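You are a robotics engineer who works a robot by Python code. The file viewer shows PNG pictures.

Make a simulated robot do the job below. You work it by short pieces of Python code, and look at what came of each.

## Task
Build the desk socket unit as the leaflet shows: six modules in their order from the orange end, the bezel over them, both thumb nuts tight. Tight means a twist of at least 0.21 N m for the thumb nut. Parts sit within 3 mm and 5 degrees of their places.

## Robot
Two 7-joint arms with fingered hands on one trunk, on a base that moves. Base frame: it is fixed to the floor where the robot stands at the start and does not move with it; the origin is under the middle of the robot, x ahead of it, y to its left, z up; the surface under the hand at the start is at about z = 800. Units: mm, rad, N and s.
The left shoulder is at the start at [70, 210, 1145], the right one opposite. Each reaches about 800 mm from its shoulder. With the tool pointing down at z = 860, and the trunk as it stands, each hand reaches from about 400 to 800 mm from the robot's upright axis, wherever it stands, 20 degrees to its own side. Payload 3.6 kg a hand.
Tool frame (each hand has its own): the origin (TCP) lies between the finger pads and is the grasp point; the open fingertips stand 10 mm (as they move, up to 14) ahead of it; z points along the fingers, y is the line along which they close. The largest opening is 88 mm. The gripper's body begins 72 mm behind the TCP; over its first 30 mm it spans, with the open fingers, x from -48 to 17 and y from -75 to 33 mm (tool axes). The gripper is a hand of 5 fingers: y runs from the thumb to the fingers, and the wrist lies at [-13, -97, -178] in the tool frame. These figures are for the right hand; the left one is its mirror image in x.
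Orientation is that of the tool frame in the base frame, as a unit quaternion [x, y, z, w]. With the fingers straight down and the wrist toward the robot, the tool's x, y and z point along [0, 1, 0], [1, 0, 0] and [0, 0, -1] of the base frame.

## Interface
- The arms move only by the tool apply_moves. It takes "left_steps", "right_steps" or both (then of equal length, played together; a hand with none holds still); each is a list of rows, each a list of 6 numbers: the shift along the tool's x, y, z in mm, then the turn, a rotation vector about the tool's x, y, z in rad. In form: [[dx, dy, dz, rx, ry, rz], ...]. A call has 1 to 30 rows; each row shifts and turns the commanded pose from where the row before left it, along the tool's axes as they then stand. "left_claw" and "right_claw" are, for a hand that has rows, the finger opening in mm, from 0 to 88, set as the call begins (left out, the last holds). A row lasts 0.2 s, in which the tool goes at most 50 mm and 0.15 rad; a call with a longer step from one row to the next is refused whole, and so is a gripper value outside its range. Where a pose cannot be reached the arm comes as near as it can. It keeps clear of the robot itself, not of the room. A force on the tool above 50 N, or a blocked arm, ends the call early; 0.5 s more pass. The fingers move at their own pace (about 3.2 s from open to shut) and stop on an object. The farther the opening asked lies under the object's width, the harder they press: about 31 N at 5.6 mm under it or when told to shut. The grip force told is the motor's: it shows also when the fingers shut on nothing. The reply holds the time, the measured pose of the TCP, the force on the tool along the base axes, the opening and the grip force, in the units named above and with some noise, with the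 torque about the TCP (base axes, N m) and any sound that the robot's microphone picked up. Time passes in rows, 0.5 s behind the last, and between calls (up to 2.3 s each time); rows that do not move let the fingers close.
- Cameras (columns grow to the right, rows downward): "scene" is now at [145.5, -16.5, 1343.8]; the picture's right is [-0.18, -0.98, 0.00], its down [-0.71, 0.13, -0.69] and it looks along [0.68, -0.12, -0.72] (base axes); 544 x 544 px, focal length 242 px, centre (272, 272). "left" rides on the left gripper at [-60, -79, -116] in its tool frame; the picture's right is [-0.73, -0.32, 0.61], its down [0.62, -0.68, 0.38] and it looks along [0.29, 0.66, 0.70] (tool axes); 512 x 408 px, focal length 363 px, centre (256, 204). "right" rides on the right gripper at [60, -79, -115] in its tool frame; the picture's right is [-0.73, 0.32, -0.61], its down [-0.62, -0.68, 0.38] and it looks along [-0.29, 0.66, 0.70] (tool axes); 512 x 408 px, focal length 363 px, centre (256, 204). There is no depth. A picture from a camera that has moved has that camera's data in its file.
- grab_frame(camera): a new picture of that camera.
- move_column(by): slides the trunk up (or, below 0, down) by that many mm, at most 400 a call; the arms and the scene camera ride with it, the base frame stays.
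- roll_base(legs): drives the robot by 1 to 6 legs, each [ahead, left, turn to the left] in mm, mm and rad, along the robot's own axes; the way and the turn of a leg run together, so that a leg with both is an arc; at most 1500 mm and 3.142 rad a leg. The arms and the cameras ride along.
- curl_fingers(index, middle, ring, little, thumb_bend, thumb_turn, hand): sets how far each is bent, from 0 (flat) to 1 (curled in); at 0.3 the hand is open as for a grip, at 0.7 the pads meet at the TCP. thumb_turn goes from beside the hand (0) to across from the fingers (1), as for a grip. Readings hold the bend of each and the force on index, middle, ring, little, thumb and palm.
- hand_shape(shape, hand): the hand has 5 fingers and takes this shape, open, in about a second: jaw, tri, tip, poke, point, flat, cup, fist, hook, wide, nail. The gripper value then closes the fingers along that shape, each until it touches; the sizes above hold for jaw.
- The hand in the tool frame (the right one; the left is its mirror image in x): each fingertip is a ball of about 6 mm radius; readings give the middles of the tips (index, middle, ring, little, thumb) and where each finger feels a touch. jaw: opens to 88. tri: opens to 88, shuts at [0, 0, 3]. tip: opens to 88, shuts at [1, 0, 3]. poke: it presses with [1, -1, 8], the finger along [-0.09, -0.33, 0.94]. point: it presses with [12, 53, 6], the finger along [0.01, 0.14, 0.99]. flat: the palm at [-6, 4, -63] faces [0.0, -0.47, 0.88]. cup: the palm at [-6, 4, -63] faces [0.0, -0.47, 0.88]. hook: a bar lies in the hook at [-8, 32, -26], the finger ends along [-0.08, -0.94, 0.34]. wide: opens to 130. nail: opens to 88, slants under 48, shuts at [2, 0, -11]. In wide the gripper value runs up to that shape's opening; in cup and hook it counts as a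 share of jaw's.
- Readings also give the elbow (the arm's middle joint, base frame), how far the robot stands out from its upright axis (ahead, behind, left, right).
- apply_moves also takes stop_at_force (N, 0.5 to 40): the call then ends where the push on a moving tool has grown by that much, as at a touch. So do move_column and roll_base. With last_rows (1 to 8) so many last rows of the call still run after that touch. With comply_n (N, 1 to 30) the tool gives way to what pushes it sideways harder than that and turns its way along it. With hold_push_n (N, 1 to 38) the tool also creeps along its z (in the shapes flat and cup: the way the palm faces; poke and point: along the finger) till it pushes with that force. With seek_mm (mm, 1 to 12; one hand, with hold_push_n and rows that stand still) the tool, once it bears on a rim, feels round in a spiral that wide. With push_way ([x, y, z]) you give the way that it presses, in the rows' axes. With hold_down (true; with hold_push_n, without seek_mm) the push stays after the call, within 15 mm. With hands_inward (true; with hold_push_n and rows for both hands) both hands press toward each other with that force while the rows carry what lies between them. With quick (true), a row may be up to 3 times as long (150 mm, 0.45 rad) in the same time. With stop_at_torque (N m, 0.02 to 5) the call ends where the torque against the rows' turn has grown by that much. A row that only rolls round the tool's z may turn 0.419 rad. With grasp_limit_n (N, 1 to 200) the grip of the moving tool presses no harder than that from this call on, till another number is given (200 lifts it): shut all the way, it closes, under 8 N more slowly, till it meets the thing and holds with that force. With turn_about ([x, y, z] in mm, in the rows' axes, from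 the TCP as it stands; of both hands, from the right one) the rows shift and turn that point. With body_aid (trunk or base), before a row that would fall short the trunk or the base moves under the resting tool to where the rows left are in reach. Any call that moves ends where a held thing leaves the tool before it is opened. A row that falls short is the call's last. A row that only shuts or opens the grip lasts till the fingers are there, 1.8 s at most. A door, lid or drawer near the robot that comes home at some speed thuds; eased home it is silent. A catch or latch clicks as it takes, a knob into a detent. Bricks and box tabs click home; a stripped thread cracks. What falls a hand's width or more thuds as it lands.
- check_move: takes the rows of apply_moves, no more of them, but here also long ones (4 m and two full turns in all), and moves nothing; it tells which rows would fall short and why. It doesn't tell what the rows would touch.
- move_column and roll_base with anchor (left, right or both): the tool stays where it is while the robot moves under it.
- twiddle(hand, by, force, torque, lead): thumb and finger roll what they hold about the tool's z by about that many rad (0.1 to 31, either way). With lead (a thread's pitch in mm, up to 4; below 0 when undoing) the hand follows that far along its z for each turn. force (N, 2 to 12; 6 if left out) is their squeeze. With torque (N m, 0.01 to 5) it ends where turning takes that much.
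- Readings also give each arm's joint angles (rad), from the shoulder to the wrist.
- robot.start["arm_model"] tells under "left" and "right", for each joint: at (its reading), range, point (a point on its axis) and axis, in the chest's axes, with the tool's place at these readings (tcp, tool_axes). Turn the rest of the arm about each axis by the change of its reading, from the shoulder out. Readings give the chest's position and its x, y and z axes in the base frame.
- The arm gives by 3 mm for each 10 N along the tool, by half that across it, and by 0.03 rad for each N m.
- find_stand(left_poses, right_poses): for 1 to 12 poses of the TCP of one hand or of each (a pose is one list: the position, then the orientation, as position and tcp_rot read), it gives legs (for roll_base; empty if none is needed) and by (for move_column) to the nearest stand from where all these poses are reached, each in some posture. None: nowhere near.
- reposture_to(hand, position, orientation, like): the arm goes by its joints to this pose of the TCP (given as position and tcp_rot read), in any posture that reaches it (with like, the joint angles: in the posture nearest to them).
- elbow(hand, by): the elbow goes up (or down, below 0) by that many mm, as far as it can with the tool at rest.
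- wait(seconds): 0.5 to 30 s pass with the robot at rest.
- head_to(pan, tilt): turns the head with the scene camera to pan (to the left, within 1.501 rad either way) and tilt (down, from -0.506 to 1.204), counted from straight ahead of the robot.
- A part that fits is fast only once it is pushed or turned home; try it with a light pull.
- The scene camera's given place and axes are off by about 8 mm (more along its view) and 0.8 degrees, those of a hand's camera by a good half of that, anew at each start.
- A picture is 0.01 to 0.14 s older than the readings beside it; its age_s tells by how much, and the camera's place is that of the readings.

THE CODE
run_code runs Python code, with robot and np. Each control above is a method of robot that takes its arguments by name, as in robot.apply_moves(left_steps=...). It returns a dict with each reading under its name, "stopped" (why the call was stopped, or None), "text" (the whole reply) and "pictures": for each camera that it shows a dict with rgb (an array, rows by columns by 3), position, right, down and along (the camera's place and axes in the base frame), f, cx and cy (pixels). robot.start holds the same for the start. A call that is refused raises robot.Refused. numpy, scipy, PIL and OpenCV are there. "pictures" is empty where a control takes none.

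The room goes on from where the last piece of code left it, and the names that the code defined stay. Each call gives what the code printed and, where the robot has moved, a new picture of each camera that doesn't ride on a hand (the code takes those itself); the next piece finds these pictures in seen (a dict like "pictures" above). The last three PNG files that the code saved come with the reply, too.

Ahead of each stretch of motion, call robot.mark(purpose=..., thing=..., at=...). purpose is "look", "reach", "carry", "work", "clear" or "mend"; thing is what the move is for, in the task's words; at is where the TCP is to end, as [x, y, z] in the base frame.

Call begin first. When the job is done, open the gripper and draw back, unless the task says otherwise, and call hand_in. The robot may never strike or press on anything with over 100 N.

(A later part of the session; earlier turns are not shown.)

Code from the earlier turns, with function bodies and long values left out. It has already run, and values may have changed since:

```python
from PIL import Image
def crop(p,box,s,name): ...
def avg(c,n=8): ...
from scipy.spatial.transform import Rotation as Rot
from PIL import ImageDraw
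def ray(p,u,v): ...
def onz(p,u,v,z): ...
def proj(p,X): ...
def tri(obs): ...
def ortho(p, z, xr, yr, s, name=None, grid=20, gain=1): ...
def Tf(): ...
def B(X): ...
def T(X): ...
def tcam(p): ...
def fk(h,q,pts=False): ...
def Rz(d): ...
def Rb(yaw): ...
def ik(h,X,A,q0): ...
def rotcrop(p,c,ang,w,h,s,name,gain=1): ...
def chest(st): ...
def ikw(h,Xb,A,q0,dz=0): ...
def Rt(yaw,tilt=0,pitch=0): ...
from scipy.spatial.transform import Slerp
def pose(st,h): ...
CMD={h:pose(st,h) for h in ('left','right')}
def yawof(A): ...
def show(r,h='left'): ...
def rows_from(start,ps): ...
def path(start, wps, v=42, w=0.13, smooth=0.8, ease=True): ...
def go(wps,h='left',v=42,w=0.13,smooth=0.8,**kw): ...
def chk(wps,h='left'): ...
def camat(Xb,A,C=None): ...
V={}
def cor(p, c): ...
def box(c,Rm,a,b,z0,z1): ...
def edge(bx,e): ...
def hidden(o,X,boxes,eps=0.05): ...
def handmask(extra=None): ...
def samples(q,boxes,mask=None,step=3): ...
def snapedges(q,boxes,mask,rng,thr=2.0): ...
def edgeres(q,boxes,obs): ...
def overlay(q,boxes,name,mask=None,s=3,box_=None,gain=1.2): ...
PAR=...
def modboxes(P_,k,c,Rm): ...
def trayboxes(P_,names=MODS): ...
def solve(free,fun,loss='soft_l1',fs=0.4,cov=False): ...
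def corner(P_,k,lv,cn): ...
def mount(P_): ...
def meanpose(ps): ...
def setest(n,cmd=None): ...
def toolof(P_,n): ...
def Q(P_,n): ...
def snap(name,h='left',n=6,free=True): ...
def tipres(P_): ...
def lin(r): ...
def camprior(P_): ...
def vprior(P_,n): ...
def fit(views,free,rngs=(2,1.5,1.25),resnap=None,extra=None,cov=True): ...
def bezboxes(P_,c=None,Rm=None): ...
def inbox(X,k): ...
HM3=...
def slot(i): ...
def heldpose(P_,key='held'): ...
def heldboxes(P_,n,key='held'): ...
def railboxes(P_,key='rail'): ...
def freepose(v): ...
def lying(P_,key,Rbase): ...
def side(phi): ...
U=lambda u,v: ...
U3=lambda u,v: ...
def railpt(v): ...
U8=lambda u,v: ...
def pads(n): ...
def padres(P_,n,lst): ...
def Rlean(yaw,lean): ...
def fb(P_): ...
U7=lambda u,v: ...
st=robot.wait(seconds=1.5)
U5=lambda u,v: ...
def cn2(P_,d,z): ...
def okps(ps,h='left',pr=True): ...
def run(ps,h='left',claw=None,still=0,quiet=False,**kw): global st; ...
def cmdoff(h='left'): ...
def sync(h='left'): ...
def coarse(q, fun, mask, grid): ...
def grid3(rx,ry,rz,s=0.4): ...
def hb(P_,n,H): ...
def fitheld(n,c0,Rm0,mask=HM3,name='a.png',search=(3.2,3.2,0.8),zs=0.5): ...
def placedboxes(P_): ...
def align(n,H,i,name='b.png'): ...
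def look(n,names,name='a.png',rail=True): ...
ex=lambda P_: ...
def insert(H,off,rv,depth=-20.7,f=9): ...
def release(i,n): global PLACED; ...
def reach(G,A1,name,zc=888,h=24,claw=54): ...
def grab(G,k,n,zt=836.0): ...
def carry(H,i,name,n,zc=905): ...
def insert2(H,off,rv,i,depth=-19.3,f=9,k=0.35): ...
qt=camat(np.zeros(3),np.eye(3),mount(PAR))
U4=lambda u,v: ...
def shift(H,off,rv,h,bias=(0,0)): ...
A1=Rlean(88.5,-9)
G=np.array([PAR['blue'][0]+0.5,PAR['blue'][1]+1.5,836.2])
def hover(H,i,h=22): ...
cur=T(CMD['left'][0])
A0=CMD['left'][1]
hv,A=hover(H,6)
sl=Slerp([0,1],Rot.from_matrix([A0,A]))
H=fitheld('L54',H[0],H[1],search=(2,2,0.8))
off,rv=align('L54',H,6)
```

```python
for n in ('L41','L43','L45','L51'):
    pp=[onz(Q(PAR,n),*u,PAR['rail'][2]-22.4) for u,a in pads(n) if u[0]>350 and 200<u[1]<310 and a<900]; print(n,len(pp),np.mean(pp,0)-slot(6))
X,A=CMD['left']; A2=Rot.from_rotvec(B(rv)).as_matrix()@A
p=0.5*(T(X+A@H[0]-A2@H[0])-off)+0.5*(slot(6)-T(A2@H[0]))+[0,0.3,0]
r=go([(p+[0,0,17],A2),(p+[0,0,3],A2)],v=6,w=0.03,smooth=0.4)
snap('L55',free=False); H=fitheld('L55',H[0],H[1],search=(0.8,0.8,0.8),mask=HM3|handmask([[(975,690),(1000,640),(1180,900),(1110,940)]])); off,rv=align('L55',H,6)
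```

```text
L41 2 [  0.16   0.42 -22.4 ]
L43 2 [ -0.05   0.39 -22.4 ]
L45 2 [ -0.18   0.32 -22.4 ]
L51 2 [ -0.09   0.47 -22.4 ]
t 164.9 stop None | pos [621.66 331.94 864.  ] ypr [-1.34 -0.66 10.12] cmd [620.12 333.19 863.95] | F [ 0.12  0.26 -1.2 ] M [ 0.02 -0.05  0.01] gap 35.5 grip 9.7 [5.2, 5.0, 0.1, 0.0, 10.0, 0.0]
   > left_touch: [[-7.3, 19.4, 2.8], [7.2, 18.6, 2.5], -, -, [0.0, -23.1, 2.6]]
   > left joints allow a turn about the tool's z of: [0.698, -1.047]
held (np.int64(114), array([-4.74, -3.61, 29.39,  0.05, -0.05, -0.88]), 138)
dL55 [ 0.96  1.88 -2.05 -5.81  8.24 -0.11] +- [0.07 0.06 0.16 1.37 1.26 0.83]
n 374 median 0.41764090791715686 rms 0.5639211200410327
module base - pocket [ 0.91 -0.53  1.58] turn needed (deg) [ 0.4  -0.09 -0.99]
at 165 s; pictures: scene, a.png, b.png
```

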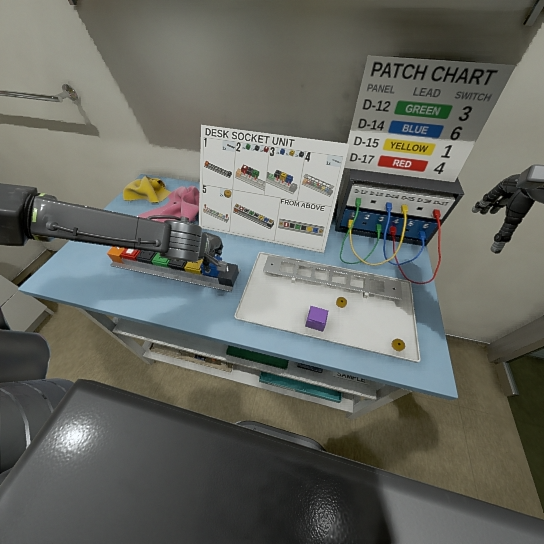

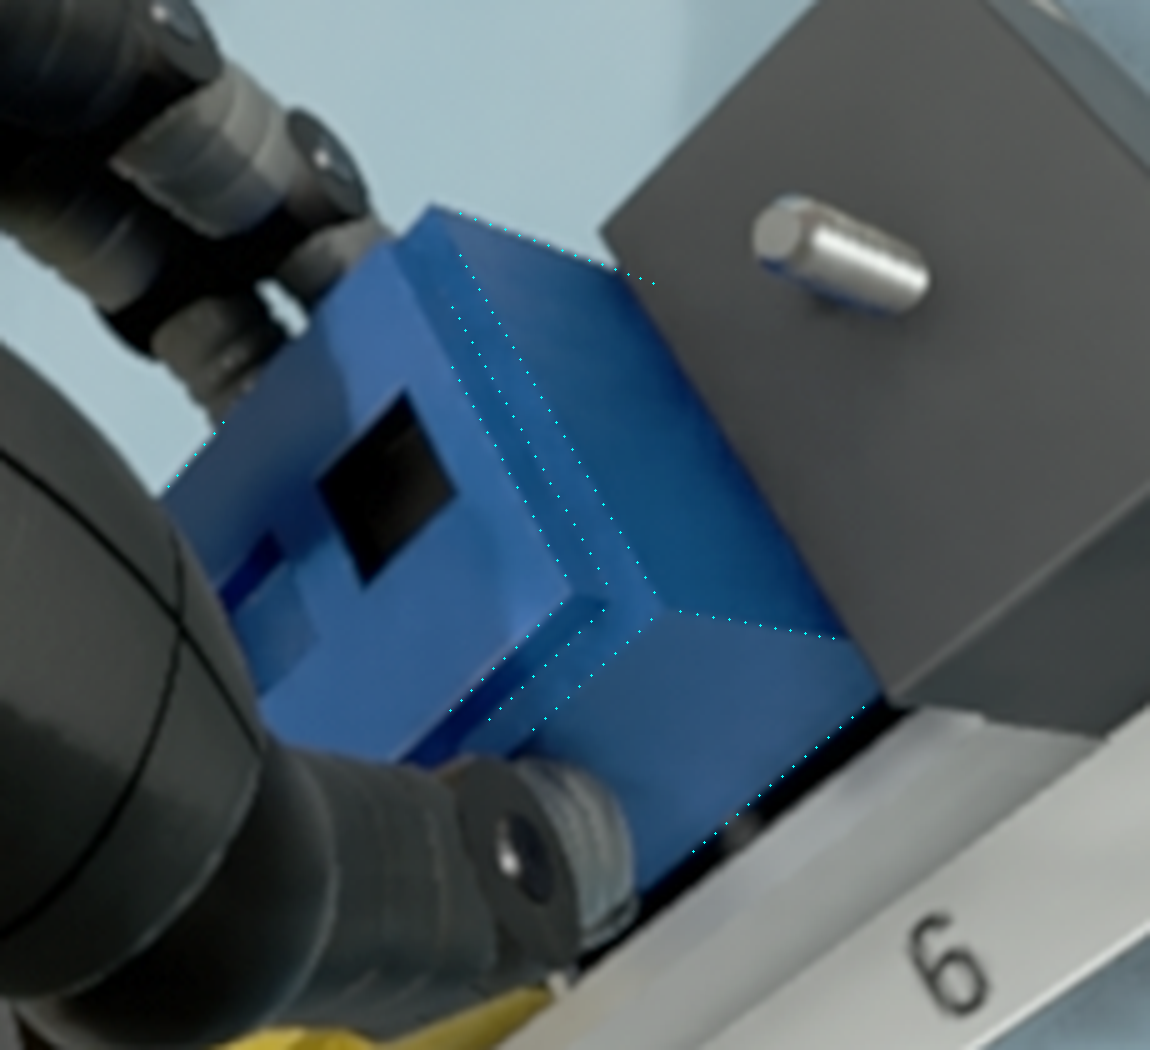

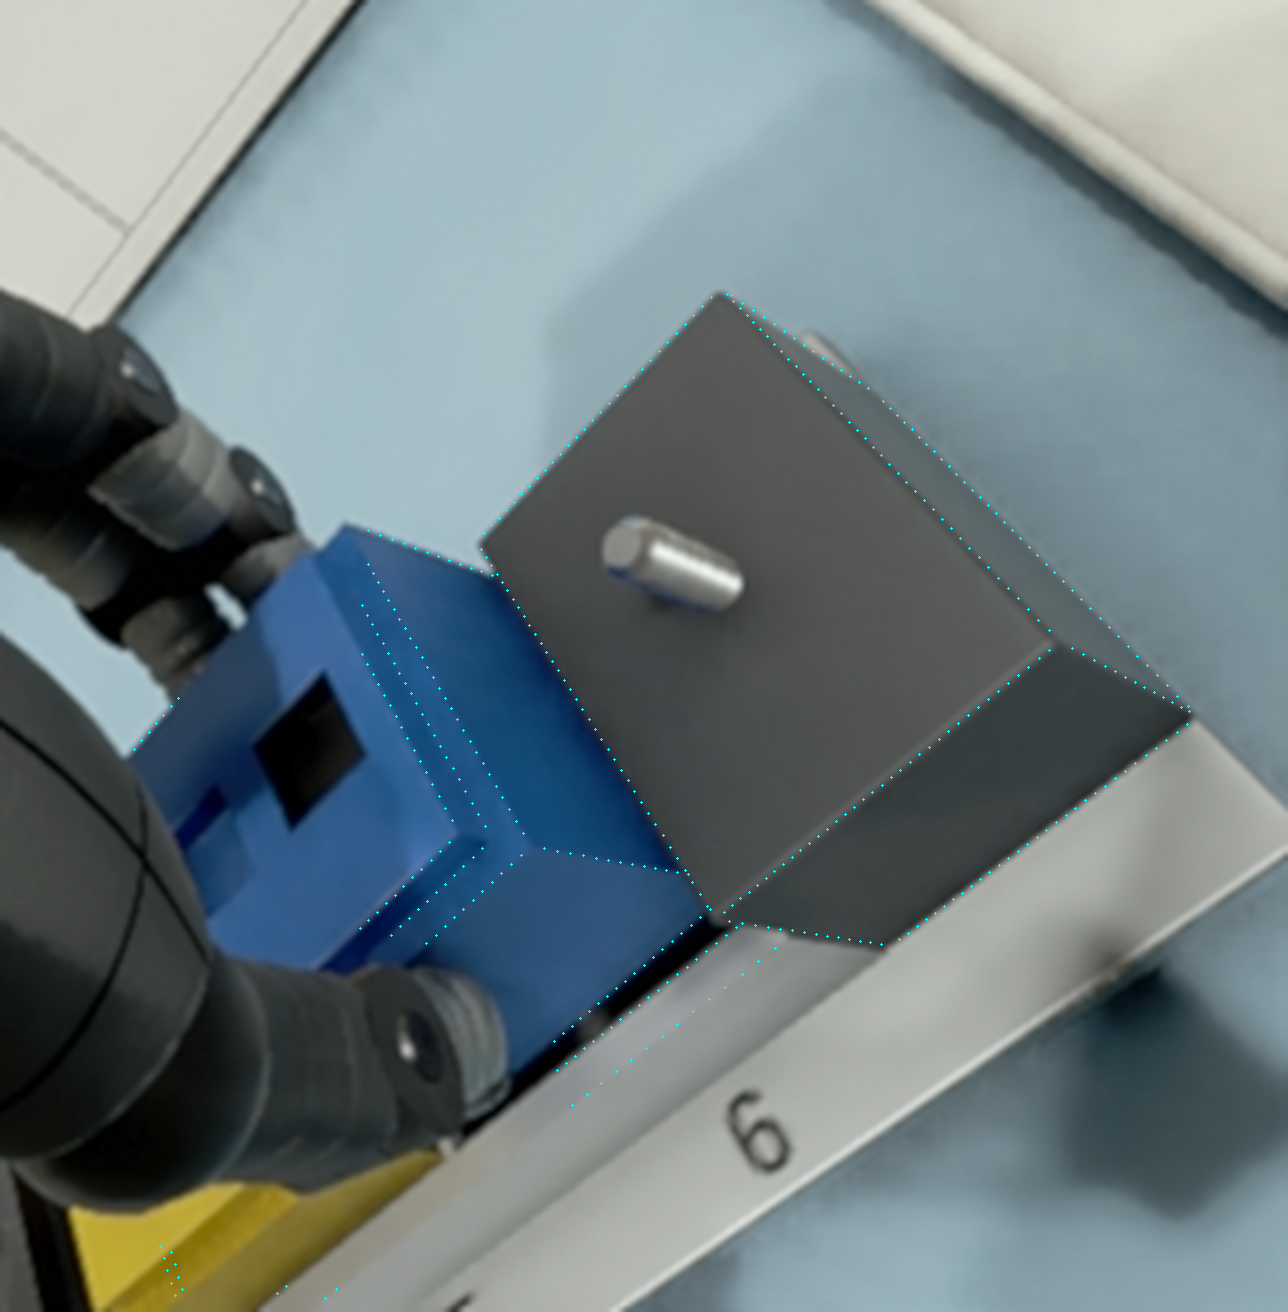

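```python
cur=T(CMD['left'][0]); A=Rz(-0.7)@CMD['left'][1]
ps=[(B(cur+[-0.6,0.8,-0.3]),A)]
r=run([(B(cur+[-0.6,0.8,0]),A)],quiet=True) if False else None
ps=[(B(cur+[-0.6,0.8,-1.1*(k+1)]),A) for k in range(8)]
r=run(ps,comply_n=1.2)
snap('L56',free=False); off,rv=align('L56',H,6)
```

```text
t 167.0 stop None | pos [620.84 334.19 856.  ] ypr [-1.75 -0.62 10.12] cmd [620.84 334.19 856.  ] | F [-0.55  5.01  7.5 ] M [-0.06  0.01  0.03] gap 36.0 grip 10.0 [5.6, 4.6, 0.1, 0.0, 10.9, 0.0]
   > left_touch: [[-5.8, 18.9, 2.2], [7.0, 17.9, 3.4], -, -, [1.6, -23.8, 1.6]]
   > left joints allow a turn about the tool's z of: [0.524, -1.047]
dL56 [ 0.51  2.16 -1.13 -4.29  8.05  1.13] +- [0.08 0.05 0.19 1.28 1.25 0.75]
n 379 median 0.43446104487531795 rms 0.5986053515816534
module base - pocket [ 0.11  2.05 -5.55] turn needed (deg) [ 0.31 -0.12 -0.66]
at 167 s; pictures: scene, b.png
```

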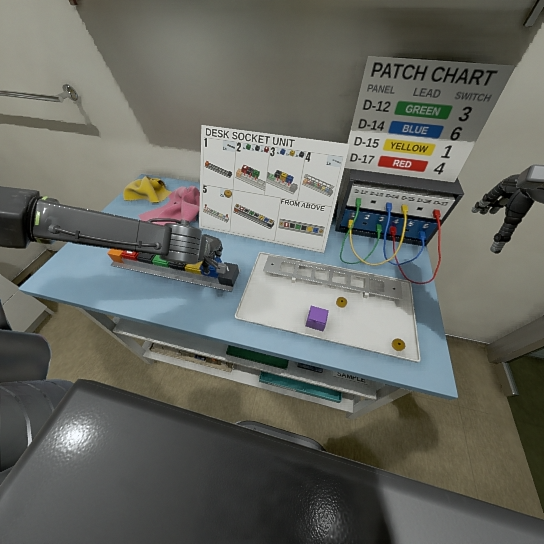

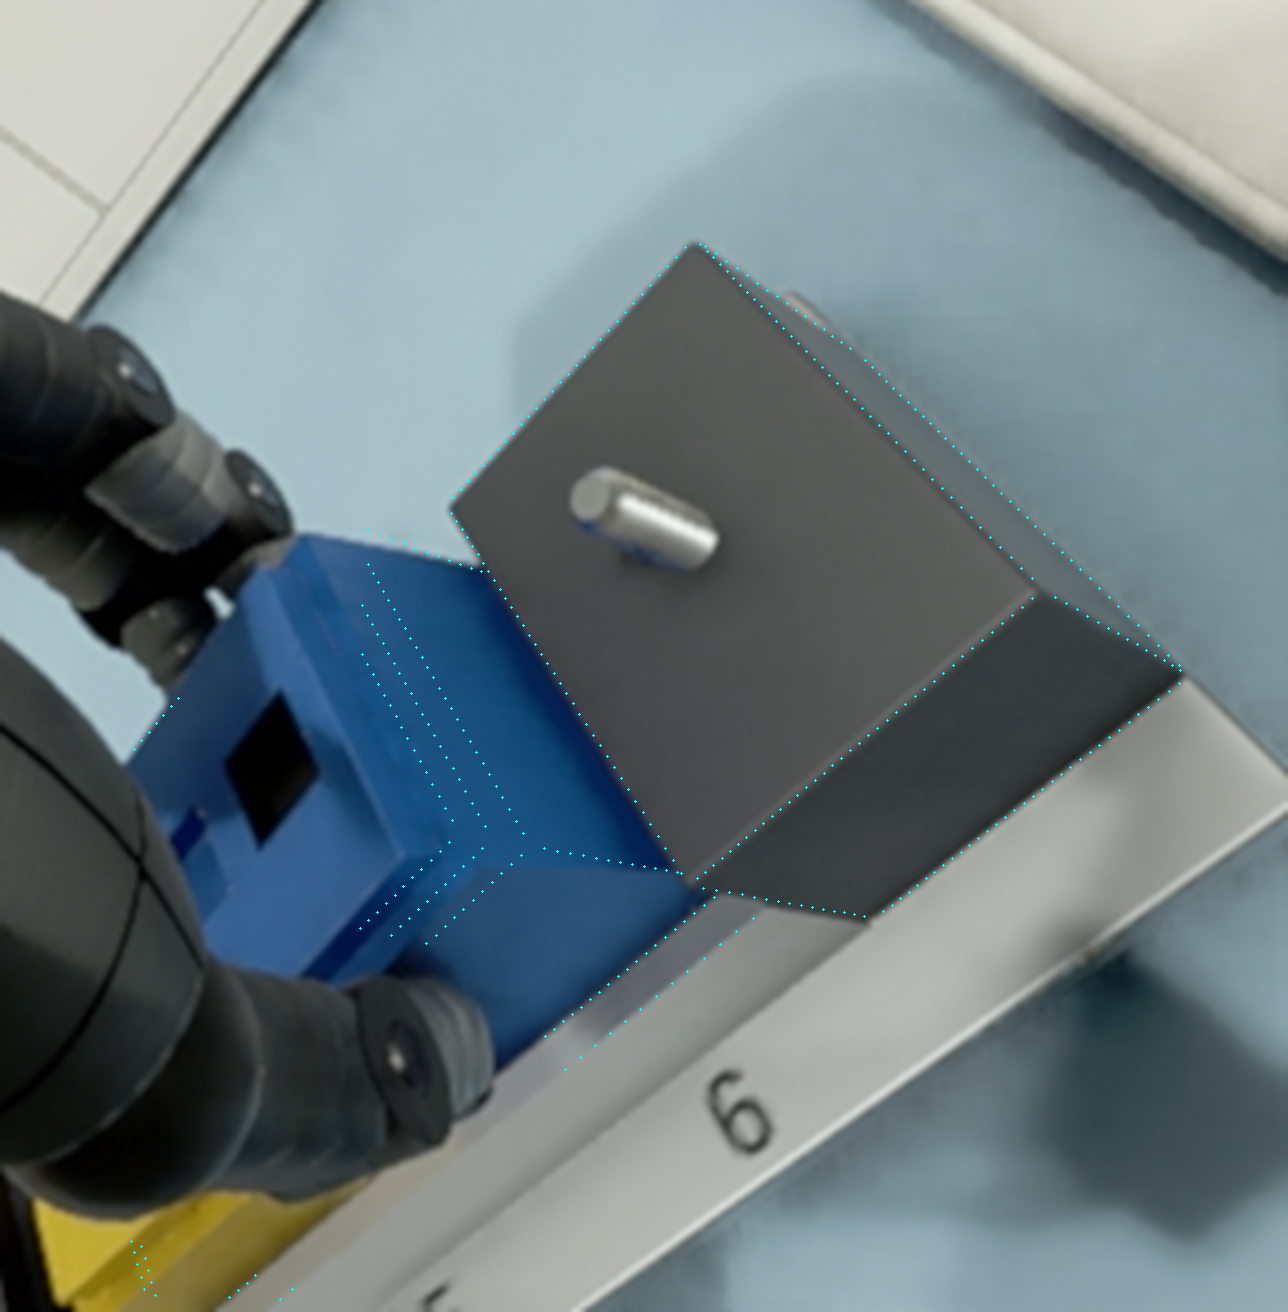

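```python
PAR['hh']=np.r_[H[0],0,-8,0.]
pr=[((20.85,-22.35,34.3),U4(303,532)),((-17.8,-19.4,38.9),U4(402,857)),((17.8,-19.4,38.9),U4(259,567)),((-17.8,-19.4,34.3),U4(437,857)),((-20.85,-22.35,34.3),U4(475,862))]
solve(['hh'],lambda P_:np.concatenate([proj(qt,P_['hh'][:3]+freepose(P_['hh'])@H[1]@a)-b for a,b in pr]+[lin((P_['hh']-np.r_[H[0],0,-8,0.])/np.array([20,2,6,3,30,3]))]),cov=True)
MB=HM3|handmask([[(925,650),(960,620),(1180,900),(1090,915),(930,1060),(925,1030),(1070,900)]])
H3=fitheld('L56',PAR['hh'][:3].copy(),freepose(PAR['hh'])@H[1],search=(0.8,0.8,0.8),zs=1.5,mask=MB)
X,A=toolof(PAR,'L56'); b=X+A@H3[0]; Rm=A@H3[1]; print('base',b-slot(6),np.degrees(Rot.from_matrix(Rm).as_rotvec()))
for s in (1,-1): print(s,b+Rm@[0,s*22.35,0]-slot(6))
print('tcp',X-slot(6), 'cmd',T(CMD['left'][0])+cmdoff()[0]-slot(6))
```

```text
hh [-6.76 -3.53 28.02  0.01 -8.66  0.46] +- [5.13 1.74 1.85 1.29 6.92 0.96]
n 106 median 0.025179390925605217 rms 0.15073794565582604
held (np.int64(73), array([-6.11, -3.01, 28.37, -0.59,  1.07,  0.02]), 87)
base [ 0.67  0.51 -4.78] [-7.91 -0.08  0.05]
1 [ 0.65 22.64 -7.85]
-1 [  0.68 -21.63  -1.7 ]
tcp [ 3.63  1.61 24.23] cmd [ 2.95 -1.3  23.23]
at 167 s; pictures: scene, a.png
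```

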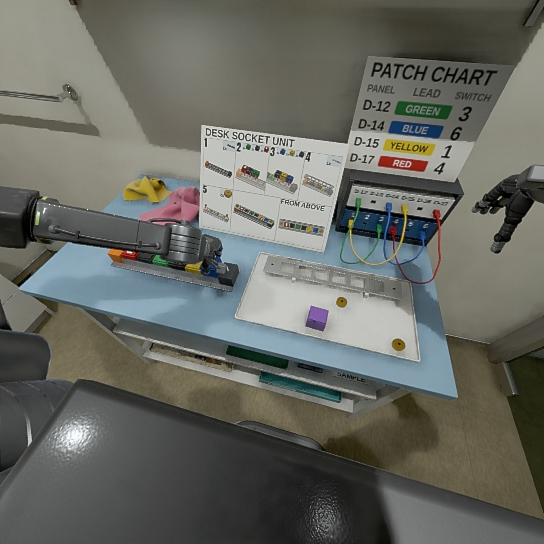

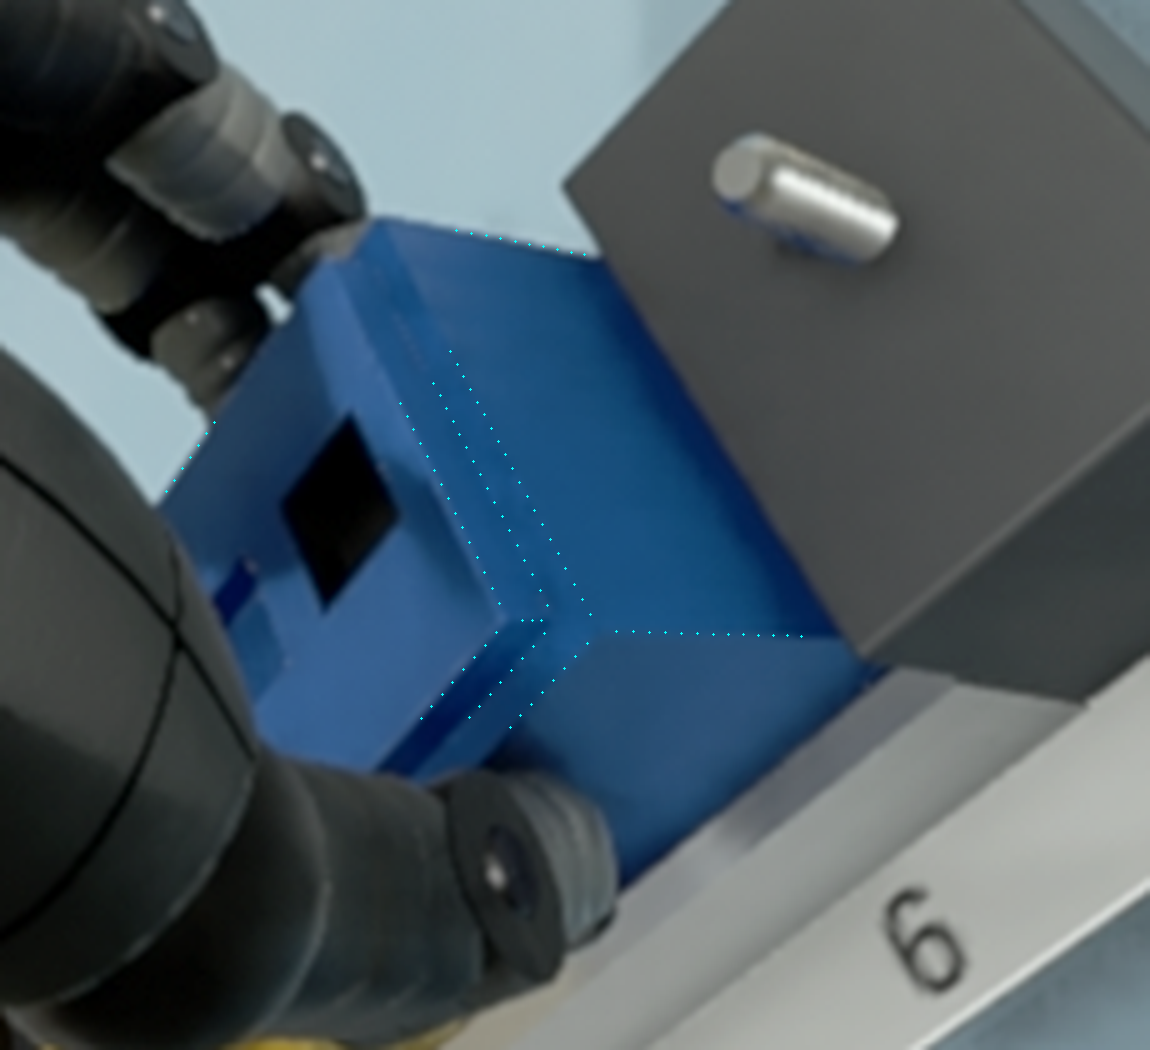

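```python
robot.mark(purpose="mend",thing="blue module, tipped in the pocket mouth",at=list(B(slot(6)+[3,-2,20])))
sync()
k=0.22; HR=Slerp([0,1],Rot.from_matrix([H3[1],H[1]]))(k).as_matrix(); Hc=(1-k)*H3[0]+k*H[0]
Xc,Ac=CMD['left']; E_=Tf().T@Ac@A.T   # command orientation relative to the measured one
def tcp(tilt,base):
    Am=Rot.from_euler('x',tilt,degrees=True).as_matrix()@HR.T
    return slot(6)+np.array(base)-Am@Hc-[1.6,0.65,-1.8],Tf()@E_@Am
wps=[tcp(-2.5,(0.3,1.8,-1.6)),tcp(0,(0.3,1.9,-3.2)),tcp(0,(0.3,1.6,-8))]; print([w[0]-slot(6) for w in wps])
r=go(wps,v=1.6,w=0.035,smooth=0.3)
snap('L57',free=False); H4=fitheld('L57',Hc,HR,search=(1.6,1.6,0.8),zs=1.5,mask=MB); off,rv=align('L57',H4,6)
```

```text
[array([ 1.8 ,  0.  , 29.36]), array([ 1.8 , -1.17, 27.68]), array([ 1.8 , -1.47, 22.88])]
t 169.3 stop None | pos [619.43 333.68 854.  ] ypr [-2.16 -0.58 16.51] cmd [619.67 333.67 853.27] | F [ 1.48 -2.02  0.6 ] M [-0.05 -0.02  0.07] gap 35.1 grip 10.0 [5.7, 5.0, 0.1, 0.0, 9.4, 0.1]
   > left_touch: [[-8.7, 18.4, 2.8], [8.1, 18.4, 2.7], -, -, [-0.2, -23.1, 2.8]]
   > left joints allow a turn about the tool's z of: [2.618, -0.698]
held (np.int64(84), array([-7.59, -3.37, 28.61,  0.39, -0.15, -0.59]), 107)
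dL57 [  1.45   1.77  -1.76 -11.74  -5.9   -1.27] +- [0.07 0.04 0.12 1.1  1.64 0.87]
n 350 median 0.39335373274671853 rms 0.5732810311629782
module base - pocket [ 0.19  1.31 -7.75] turn needed (deg) [ 0.4   0.78 -0.31]
at 169 s; pictures: scene, a.png, b.png
```

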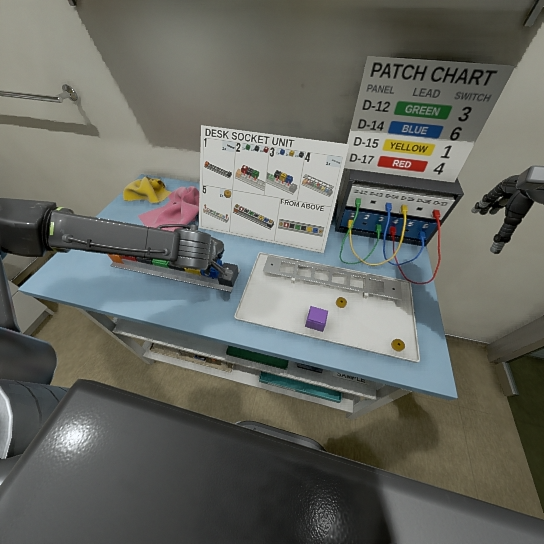

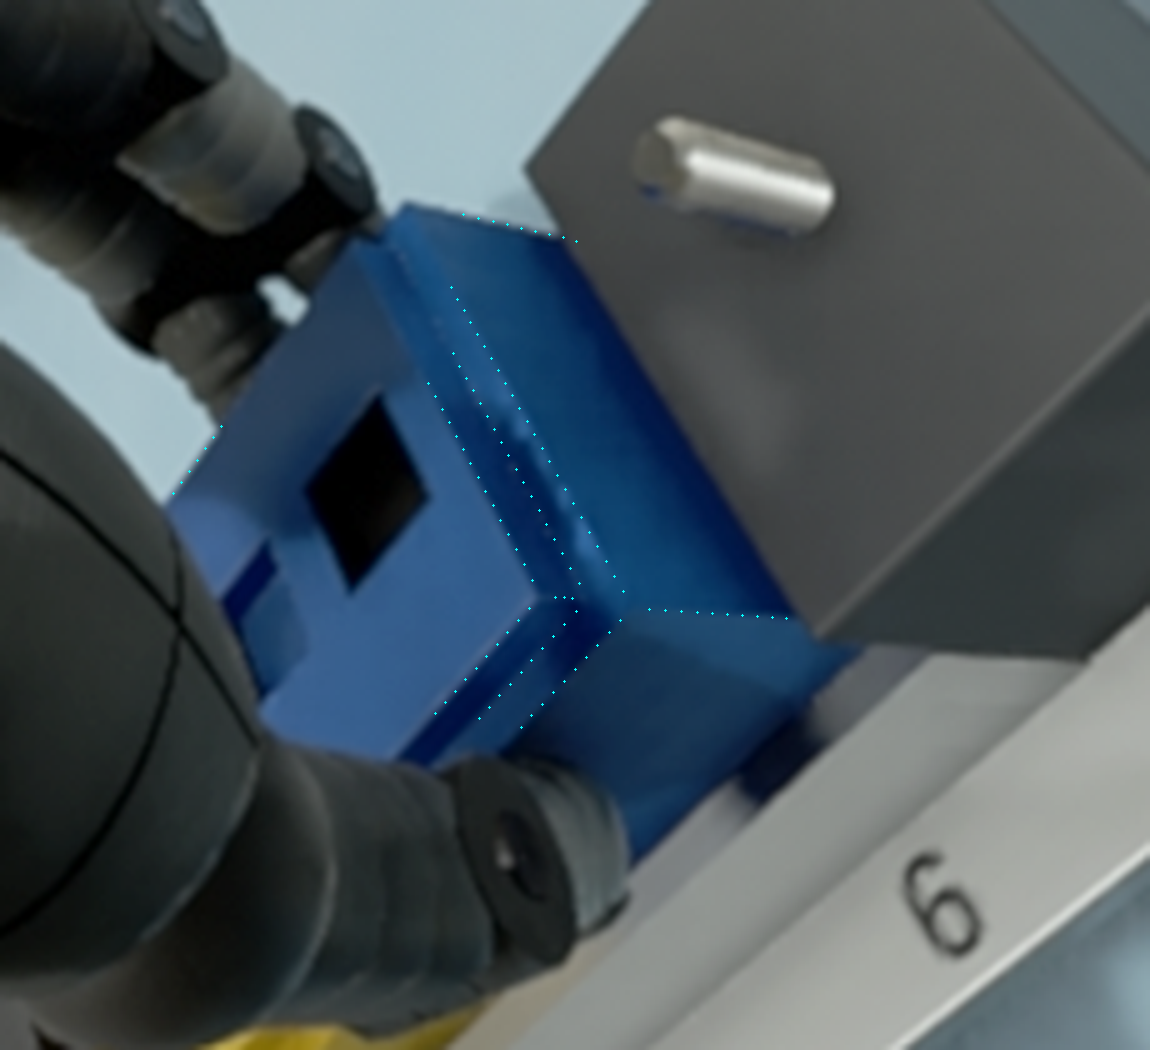

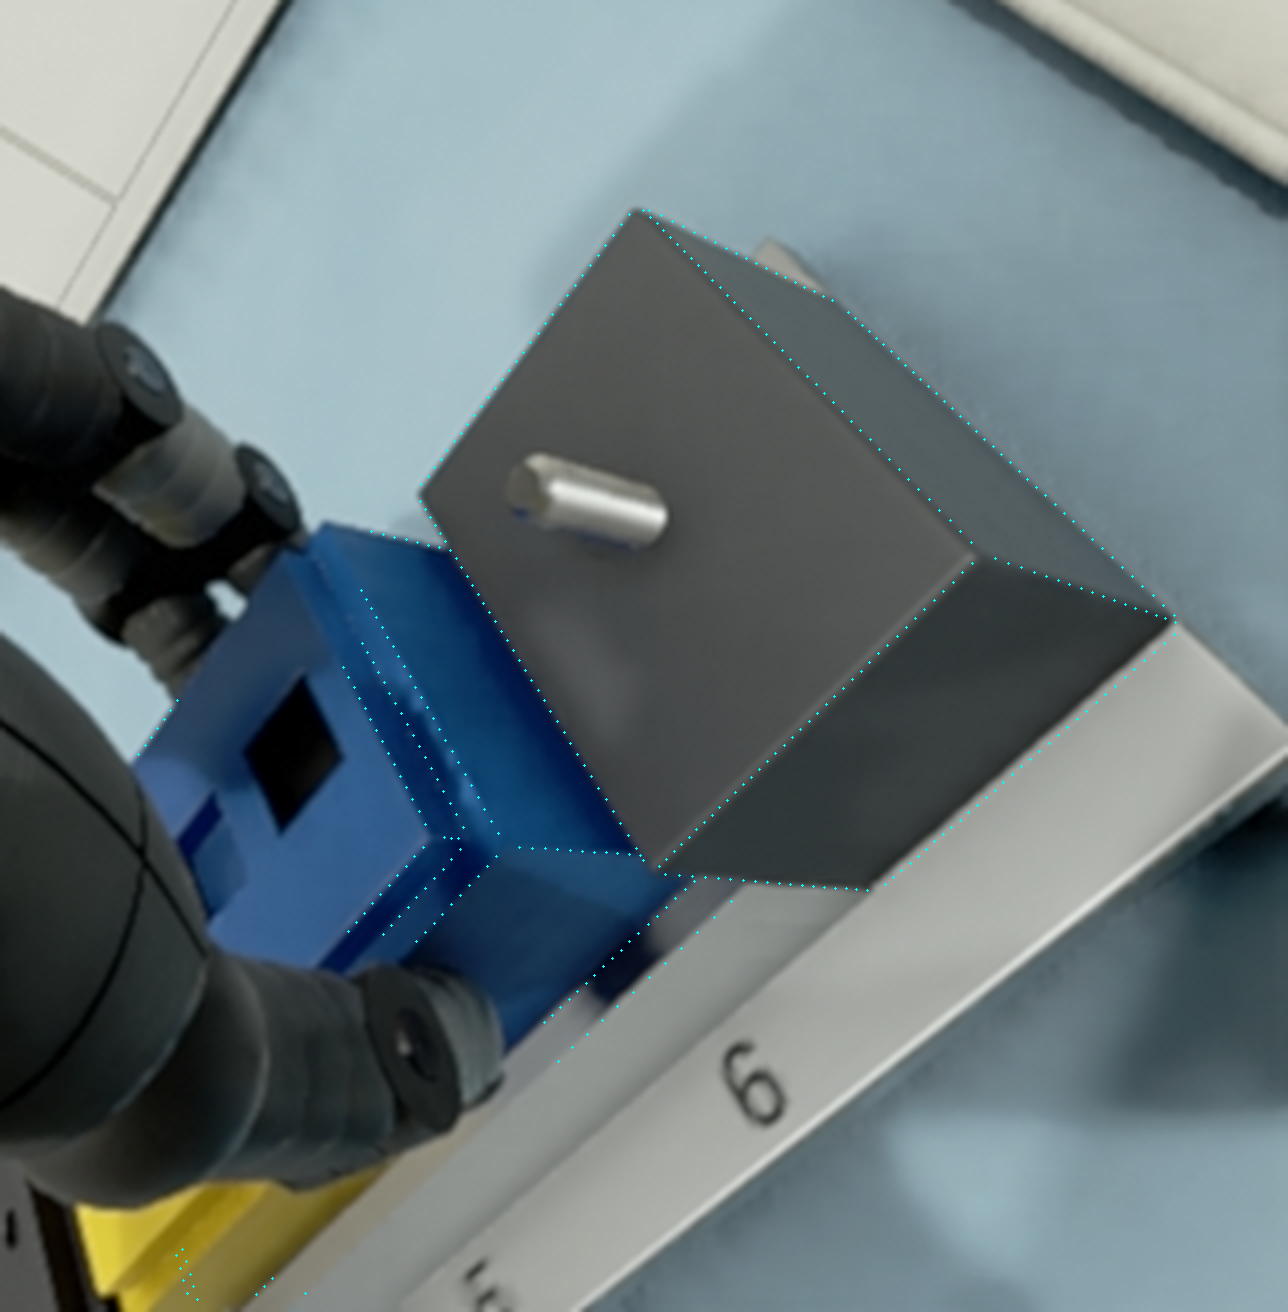

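```python
cur=T(CMD['left'][0]); A=CMD['left'][1]; print(cur)
tgt=cur+[0.5,-0.7,0]; tgt[2]=842.0
robot.mark(purpose="carry",thing="blue module",at=list(B(tgt)))
r=go([(cur+[0.4,-0.6,-3],A),(tgt,A)],v=3,smooth=0.3,still=2,stop_at_force=7)
print(st['left_fingertips'],st['left_touch'])
p=snap('L58',free=False); crop(p,(150,100,450,408),3,'a.png')
```

```text
[619.67 333.67 853.27]
t 170.8 stop None | pos [619.16 333.26 843.7 ] ypr [-2.16 -0.58 16.51] cmd [620.17 332.97 842.  ] | F [ 2.46 -0.91  0.3 ] M [-0.02  0.    0.06] gap 34.7 grip 10.0 [6.0, 4.8, 0.0, 0.1, 9.4, 0.1]
   > left_mean force: [0.46, -0.81, -0.04]
   > left_touch: [[-8.3, 19.4, 3.9], [6.4, 18.5, 4.1], -, -, [0.2, -22.8, 3.2]]
   > right_mean force: [0.24, 0.12, 0.47]
   > left joints allow a turn about the tool's z of: [2.618, -0.698]
[[-8.6, 23.1, 3.2], [7.2, 22.0, 3.5], [21.0, -3.4, -54.9], [30.8, -5.0, -59.5], [0.2, -26.9, 2.3]] [[-8.3, 19.4, 3.9], [6.4, 18.5, 4.1], None, None, [0.2, -22.8, 3.2]]
at 171 s; pictures: scene, a.png
```

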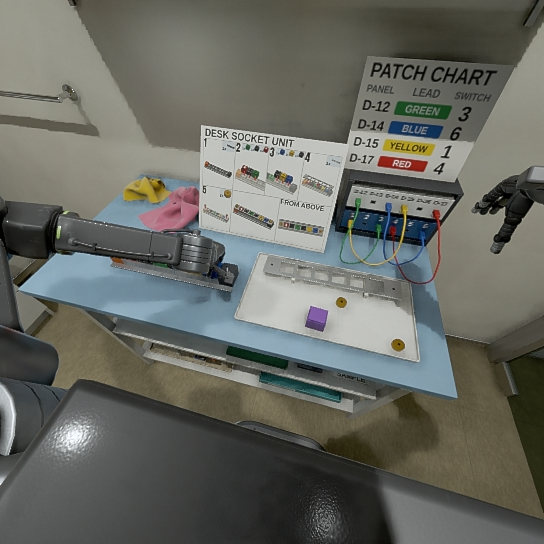

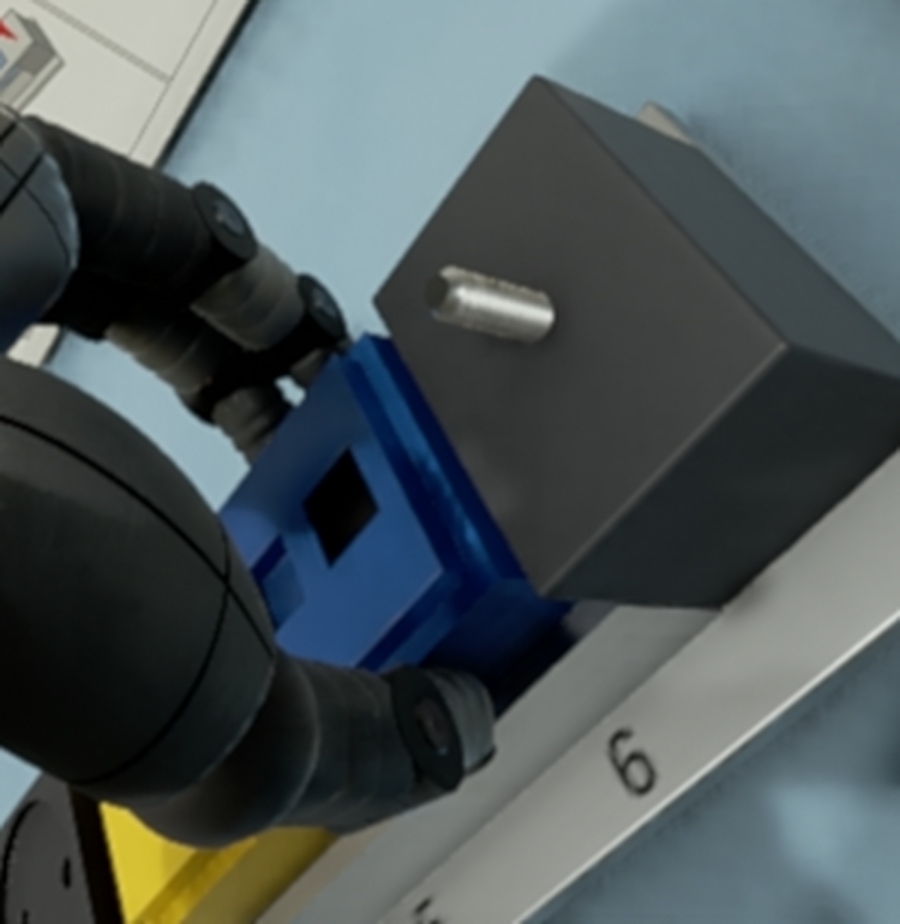

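```python
release(6,'L59')
```

```text
t 172.2 stop None | pos [618.89 333.7  843.5 ] ypr [-2.24 -0.47 16.59] cmd [620.17 332.97 842.  ] | F [ 0.49  0.71 -0.8 ] M [ 0.02  0.01 -0.01] gap 52.6 grip 0.1 [0.0, 0.1, 0.0, 0.0, 0.1, 0.1]
   > left_mean force: [0.28, -0.34, 0.23]
   > right_mean force: [-0.26, -0.13, -0.15]
   > left joints allow a turn about the tool's z of: [2.618, -0.698]
dL59 [ 0.93  0.88 -1.29 -8.72  8.11 -2.01] +- [0.07 0.03 0.12 1.08 1.07 0.78]
n 337 median 0.2858903400825456 rms 0.4583070730130098
module base - pocket [  0.66   0.59 -21.98] turn needed (deg) [ 0.5  -0.46  0.11]
at 172 s; pictures: scene, b.png
```

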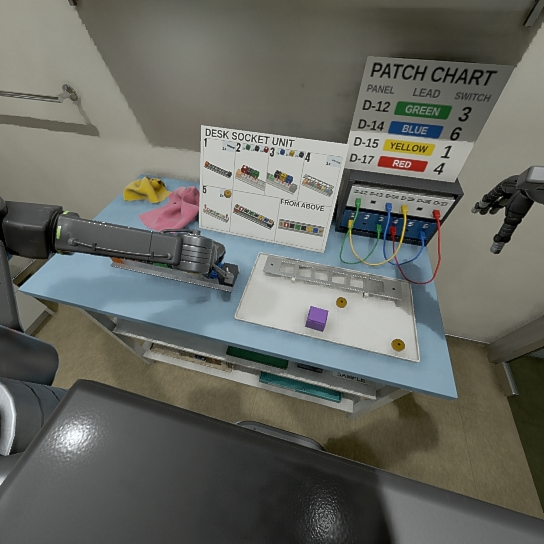

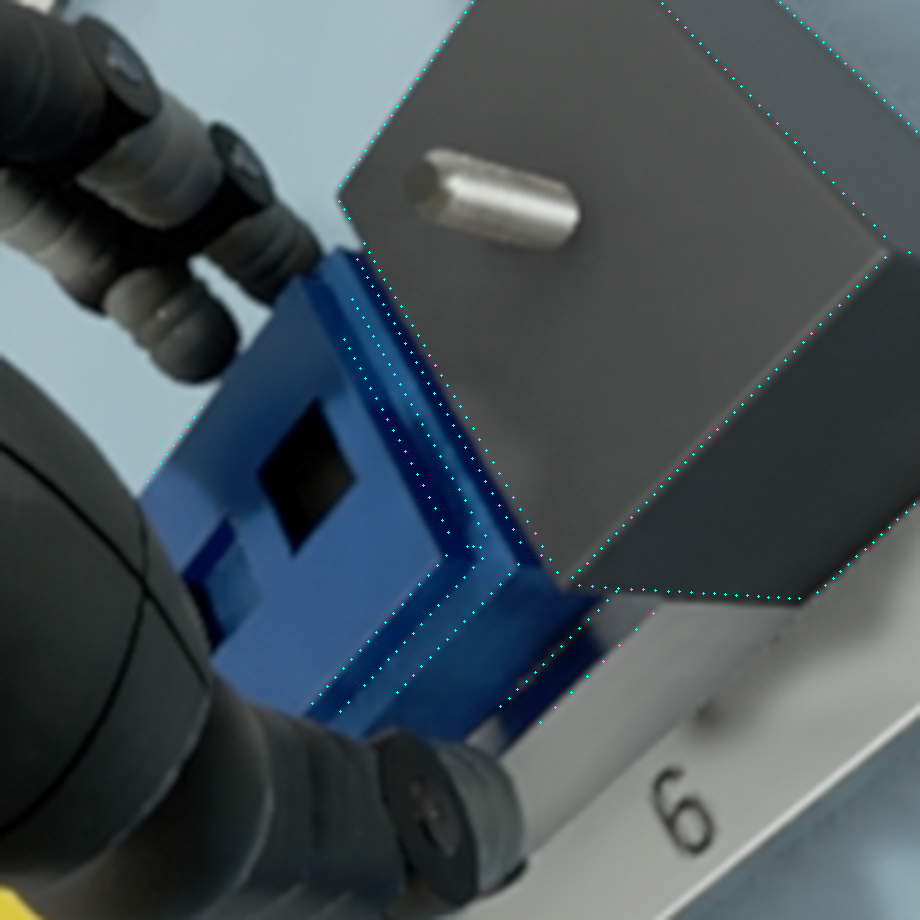

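```python
print({k:v for k,v in PAR.items() if not k.startswith('dL')})
for n in V:
    try:
        X,A=toolof(PAR,n); print(n,X,yawof(Tf()@A))
    except Exception as e: print(n,'-')
```

```text
{'cam': array([-3.51, -3.98, -1.54, -5.92,  0.83,  3.31]), 'dims': array([41.69, 44.68, 34.33, 35.65, 38.75,  4.55]), 'ztray': array([805.85]), 'red': array([ 584.94, -123.65,   82.04]), 'yel': array([563.98, -62.99, -12.92]), 'blk1': array([613.38,  28.79,  90.36]), 'pur': array([545.73,  38.16,  -4.36]), 'green': array([589.12, 115.73,  93.95]), 'blk2': array([606.89, 172.62,  90.45]), 'blue': array([542.  , 200.75,  90.24]), 'bez': array([684.,  15., 818.,   0.]), 'bdim': array([ 58., 368.,   3.,  37.,  40.,  48., 164.]), 'rail': array([617.79, 458.29, 830.39,   0.03]), 'rdim': array([ 49.26,  44.08,  47.61,  22.4 ,  13.68,  51.85,  50.72, 147.26, 186.21,  82.  ]), 'rail0': array([625.36, 457.75, 823.53,  -0.5 ]), 'held': array([-0.8,  0. , 32.7,  0. ,  0. ,  0. ]), 'held5': array([-0.82,  0.93, 31.71, -0.25,  0.45,  0.01]), 'scam': array([ -1.  ,  -1.24, -27.29,  10.38,   2.  ,  -6.63]), 'redf': array([529.47, 460.8 , 822.99,   0.26,  -0.21,  -1.11]), 'pad': array([10.03]), 'hh': array([-7.59, -3.37, 28.61,  0.39, -0.15, -0.59])}
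L1 [ 660.45  275.45 1039.15] [-0.49  0.07 -0.1 ]
L2 [590.89 216.36 985.26] [-42.15  -0.11  -0.03]
L3 [579.63  59.56 944.5 ] [-75.12  -0.06   0.06]
L0 [ 417.74  386.2  1039.29] [20.    0.05 -0.07]
L4 [ 585.27 -126.31  867.69] [-98.45   0.11  -0.09]
L5 [ 586.36 -124.88  833.05] [-98.43   0.05  -0.21]
L6 [612.39 470.74 914.6 ] [-11.    -0.04   0.02]
L7 [619.53 337.95 883.8 ] [-89.89   0.04  -0.1 ]
L8 [619.39 336.03 855.05] [-89.83  -0.12  -0.03]
L9 [620.35 336.44 857.46] [-89.88  -0.02  -0.02]
L10 [620.42 336.46 857.39] [-89.88  -0.02  -0.02]
L11 [517.93 461.39 844.74] [-109.96   -0.03   46.03]
L12 [519.83 441.24 870.79] [-29.84  -0.43  47.83]
L13 [528.7 458.6 824.7] [-27.11  -0.08  47.99]
L14 [530.79 472.81 827.27] [ 10.08  -5.36 -42.73]
L15 [529.77 470.34 833.35] [10.23 -0.08  0.03]
L16 [619.62 581.84 868.63] [ 0.43 -0.08 -0.04]
L17 [619.7  582.36 858.13] [-0.2  -0.64  2.  ]
L18 [620.03 582.17 840.9 ] [-0.1  -0.66  2.09]
L19 [620.21 581.75 839.95] [-0.09 -0.91  2.08]
L20 [620.07 582.65 842.71] [-0.29 -0.61  1.73]
L21 [620.39 581.58 839.21] [-0.03 -1.59  1.83]
L22 [620.  582.5 843.8] [-0.44 -0.75  1.98]
L23 [619.15 581.52 838.98] [-0.54 -0.75  1.99]
L24 [615.57 174.11 857.42] [94.5  -0.22  0.87]
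L25 [616.2  175.02 835.33] [94.49 -0.26  0.71]
L26 [624.42 525.26 869.6 ] [1.76 1.12 0.9 ]
L27 [618.64 522.4  839.89] [ 1.32 -0.52  0.99]
L28 [618.75 522.71 839.64] [ 1.25 -0.58  0.8 ]
L29 [588.26 118.26 857.78] [89.75 -0.28  0.69]
L30 [587.08 118.67 834.9 ] [89.69 -0.33  0.62]
L31 [620.63 485.31 865.26] [-3.05  1.29  0.96]
L32 [619.59 484.   840.1 ] [-3.12 -0.71  0.7 ]
L33 [619.24 483.91 840.31] [-3.13 -0.74  0.74]
L34 [611.53  27.08 859.24] [-89.82   0.06  -0.68]
L35 [612.97  27.37 834.24] [-89.82   0.2   -0.77]
L36 [618.95 432.38 868.18] [-0.34  1.88 -0.27]
L37 [621.03 433.41 840.41] [-0.43 -0.26 -0.41]
L38 [621.89 433.74 839.7 ] [-0.4  -0.12 -0.49]
L39 [562.29 -62.21 860.05] [-13.26   1.01   0.01]
L40 [563.64 -62.32 833.84] [-13.11   0.95  -0.14]
L41 [621.24 387.09 864.3 ] [-0.67  1.27  0.13]
L42 [619.69 384.4  851.76] [ 0.85  0.33 -1.45]
L43 [619.7  386.81 853.91] [  0.54   2.   -10.48]
L44 [620.88 383.74 850.3 ] [  0.52   2.48 -10.51]
L45 [622.94 387.65 861.96] [  0.31   1.8  -19.9 ]
L46 [620.49 386.   857.35] [  1.48   1.2  -17.79]
L47 [619.24 385.9  853.72] [  1.39   1.31 -17.74]
L48 [619.94 385.69 852.74] [  1.39   1.29 -17.79]
L49 [619.71 385.93 855.94] [  1.43   1.59 -17.56]
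L50 [620.27 385.99 847.61] [ -0.1    1.57 -17.67]
L51 [620.47 385.81 842.44] [ -0.06   1.16 -17.69]
L52 [541.8  202.95 858.88] [88.29  0.07  8.94]
L53 [542.34 202.89 837.16] [88.38 -0.06  8.98]
L54 [622.78 336.28 881.91] [-1.93 -0.04  8.79]
L55 [622.28 334.25 861.75] [-1.37 -0.18  9.72]
L56 [621.49 336.75 854.61] [-1.71 -0.16  9.81]
L57 [620.93 335.84 852.29] [-2.24 -0.93 15.83]
L58 [619.7  333.8  843.43] [-2.16 -0.59 16.45]
L59 [620.18 335.05 841.96] [-2.34 -0.06 16.01]
at 172 s; pictures: none, as the robot has not moved
```

```python
W=Image.new('RGB',(1536,1224))
for i,n in enumerate(['L1','L2','L3','L4','L7','L24','L29','L34','L39']):
    im=Image.fromarray(V[n]['rgb'].astype(np.uint8)); ImageDraw.Draw(im).text((5,5),n,fill=(255,0,0)); W.paste(im,((i%3)*512,(i//3)*408))
W.save('a.png')
```

```text
at 172 s; pictures: a.png
```

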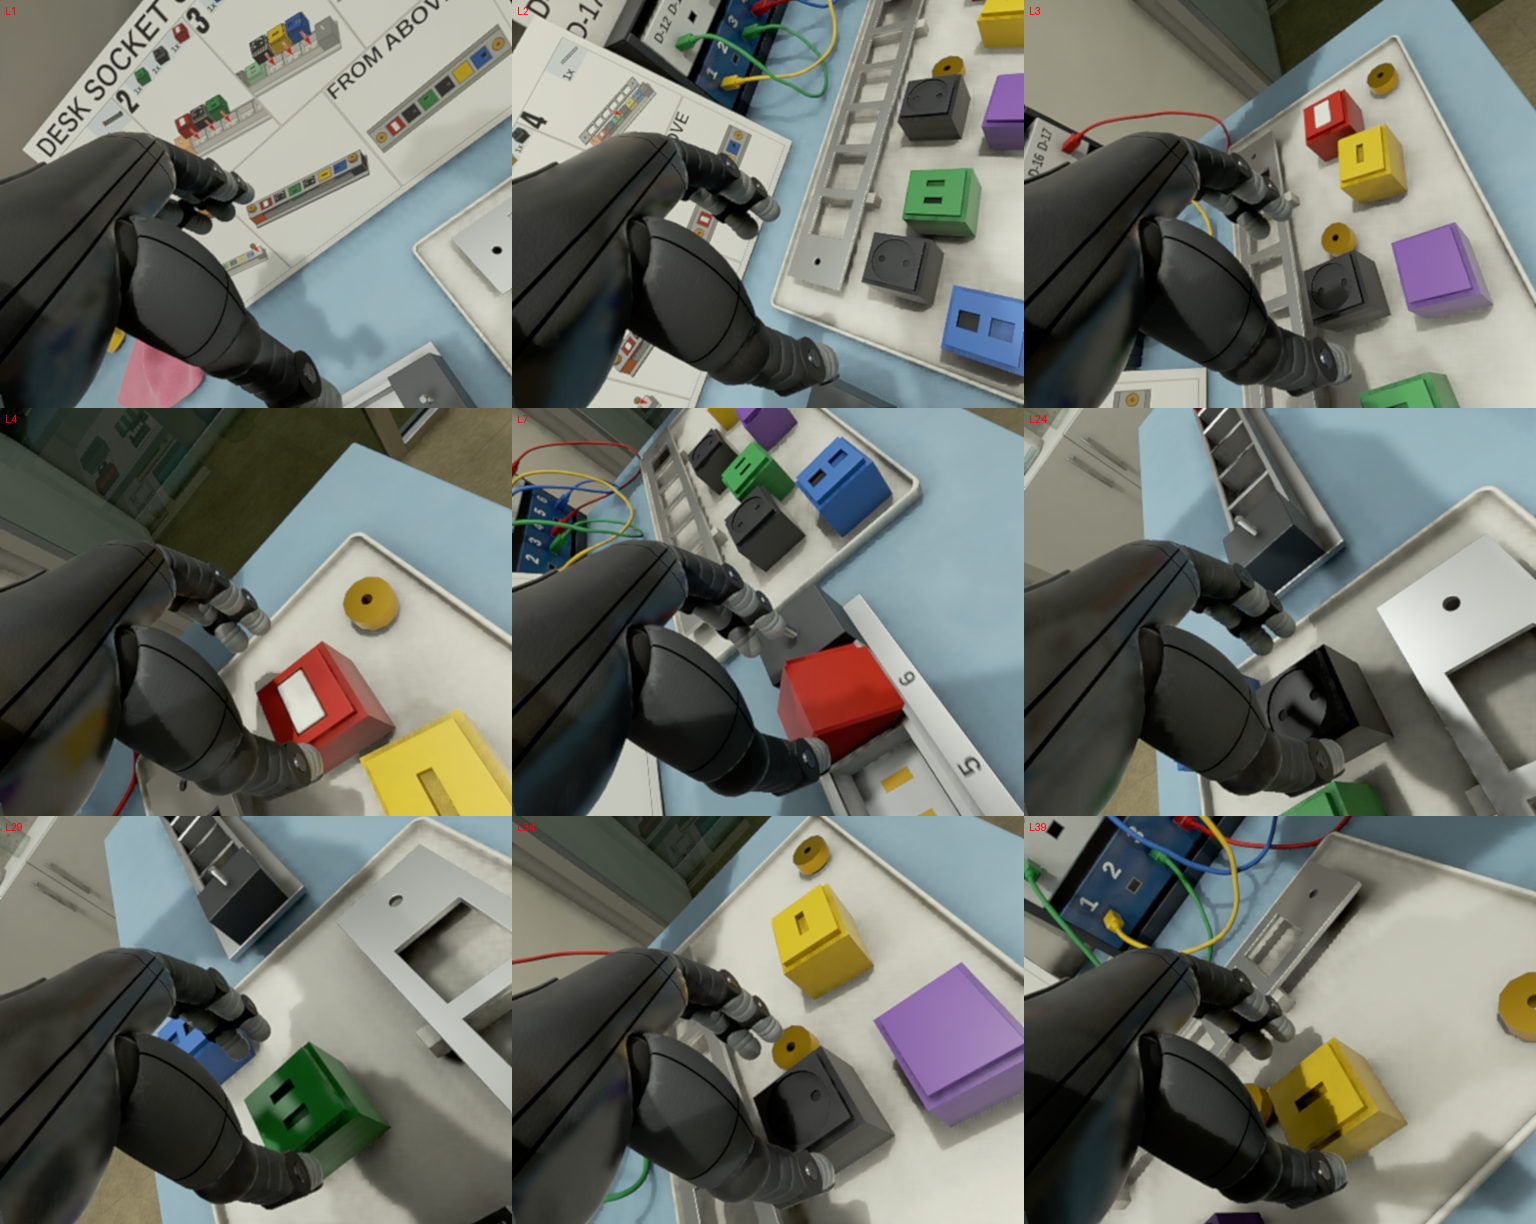

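```python
crop(V['L24'],(330,100,512,408),4,'a.png'); crop(V['L29'],(320,20,512,328),4,'b.png'); crop(V['L2'],(250,0,450,310),4,'c.png')
```

```text
at 172 s; pictures: a.png, b.png, c.png
```

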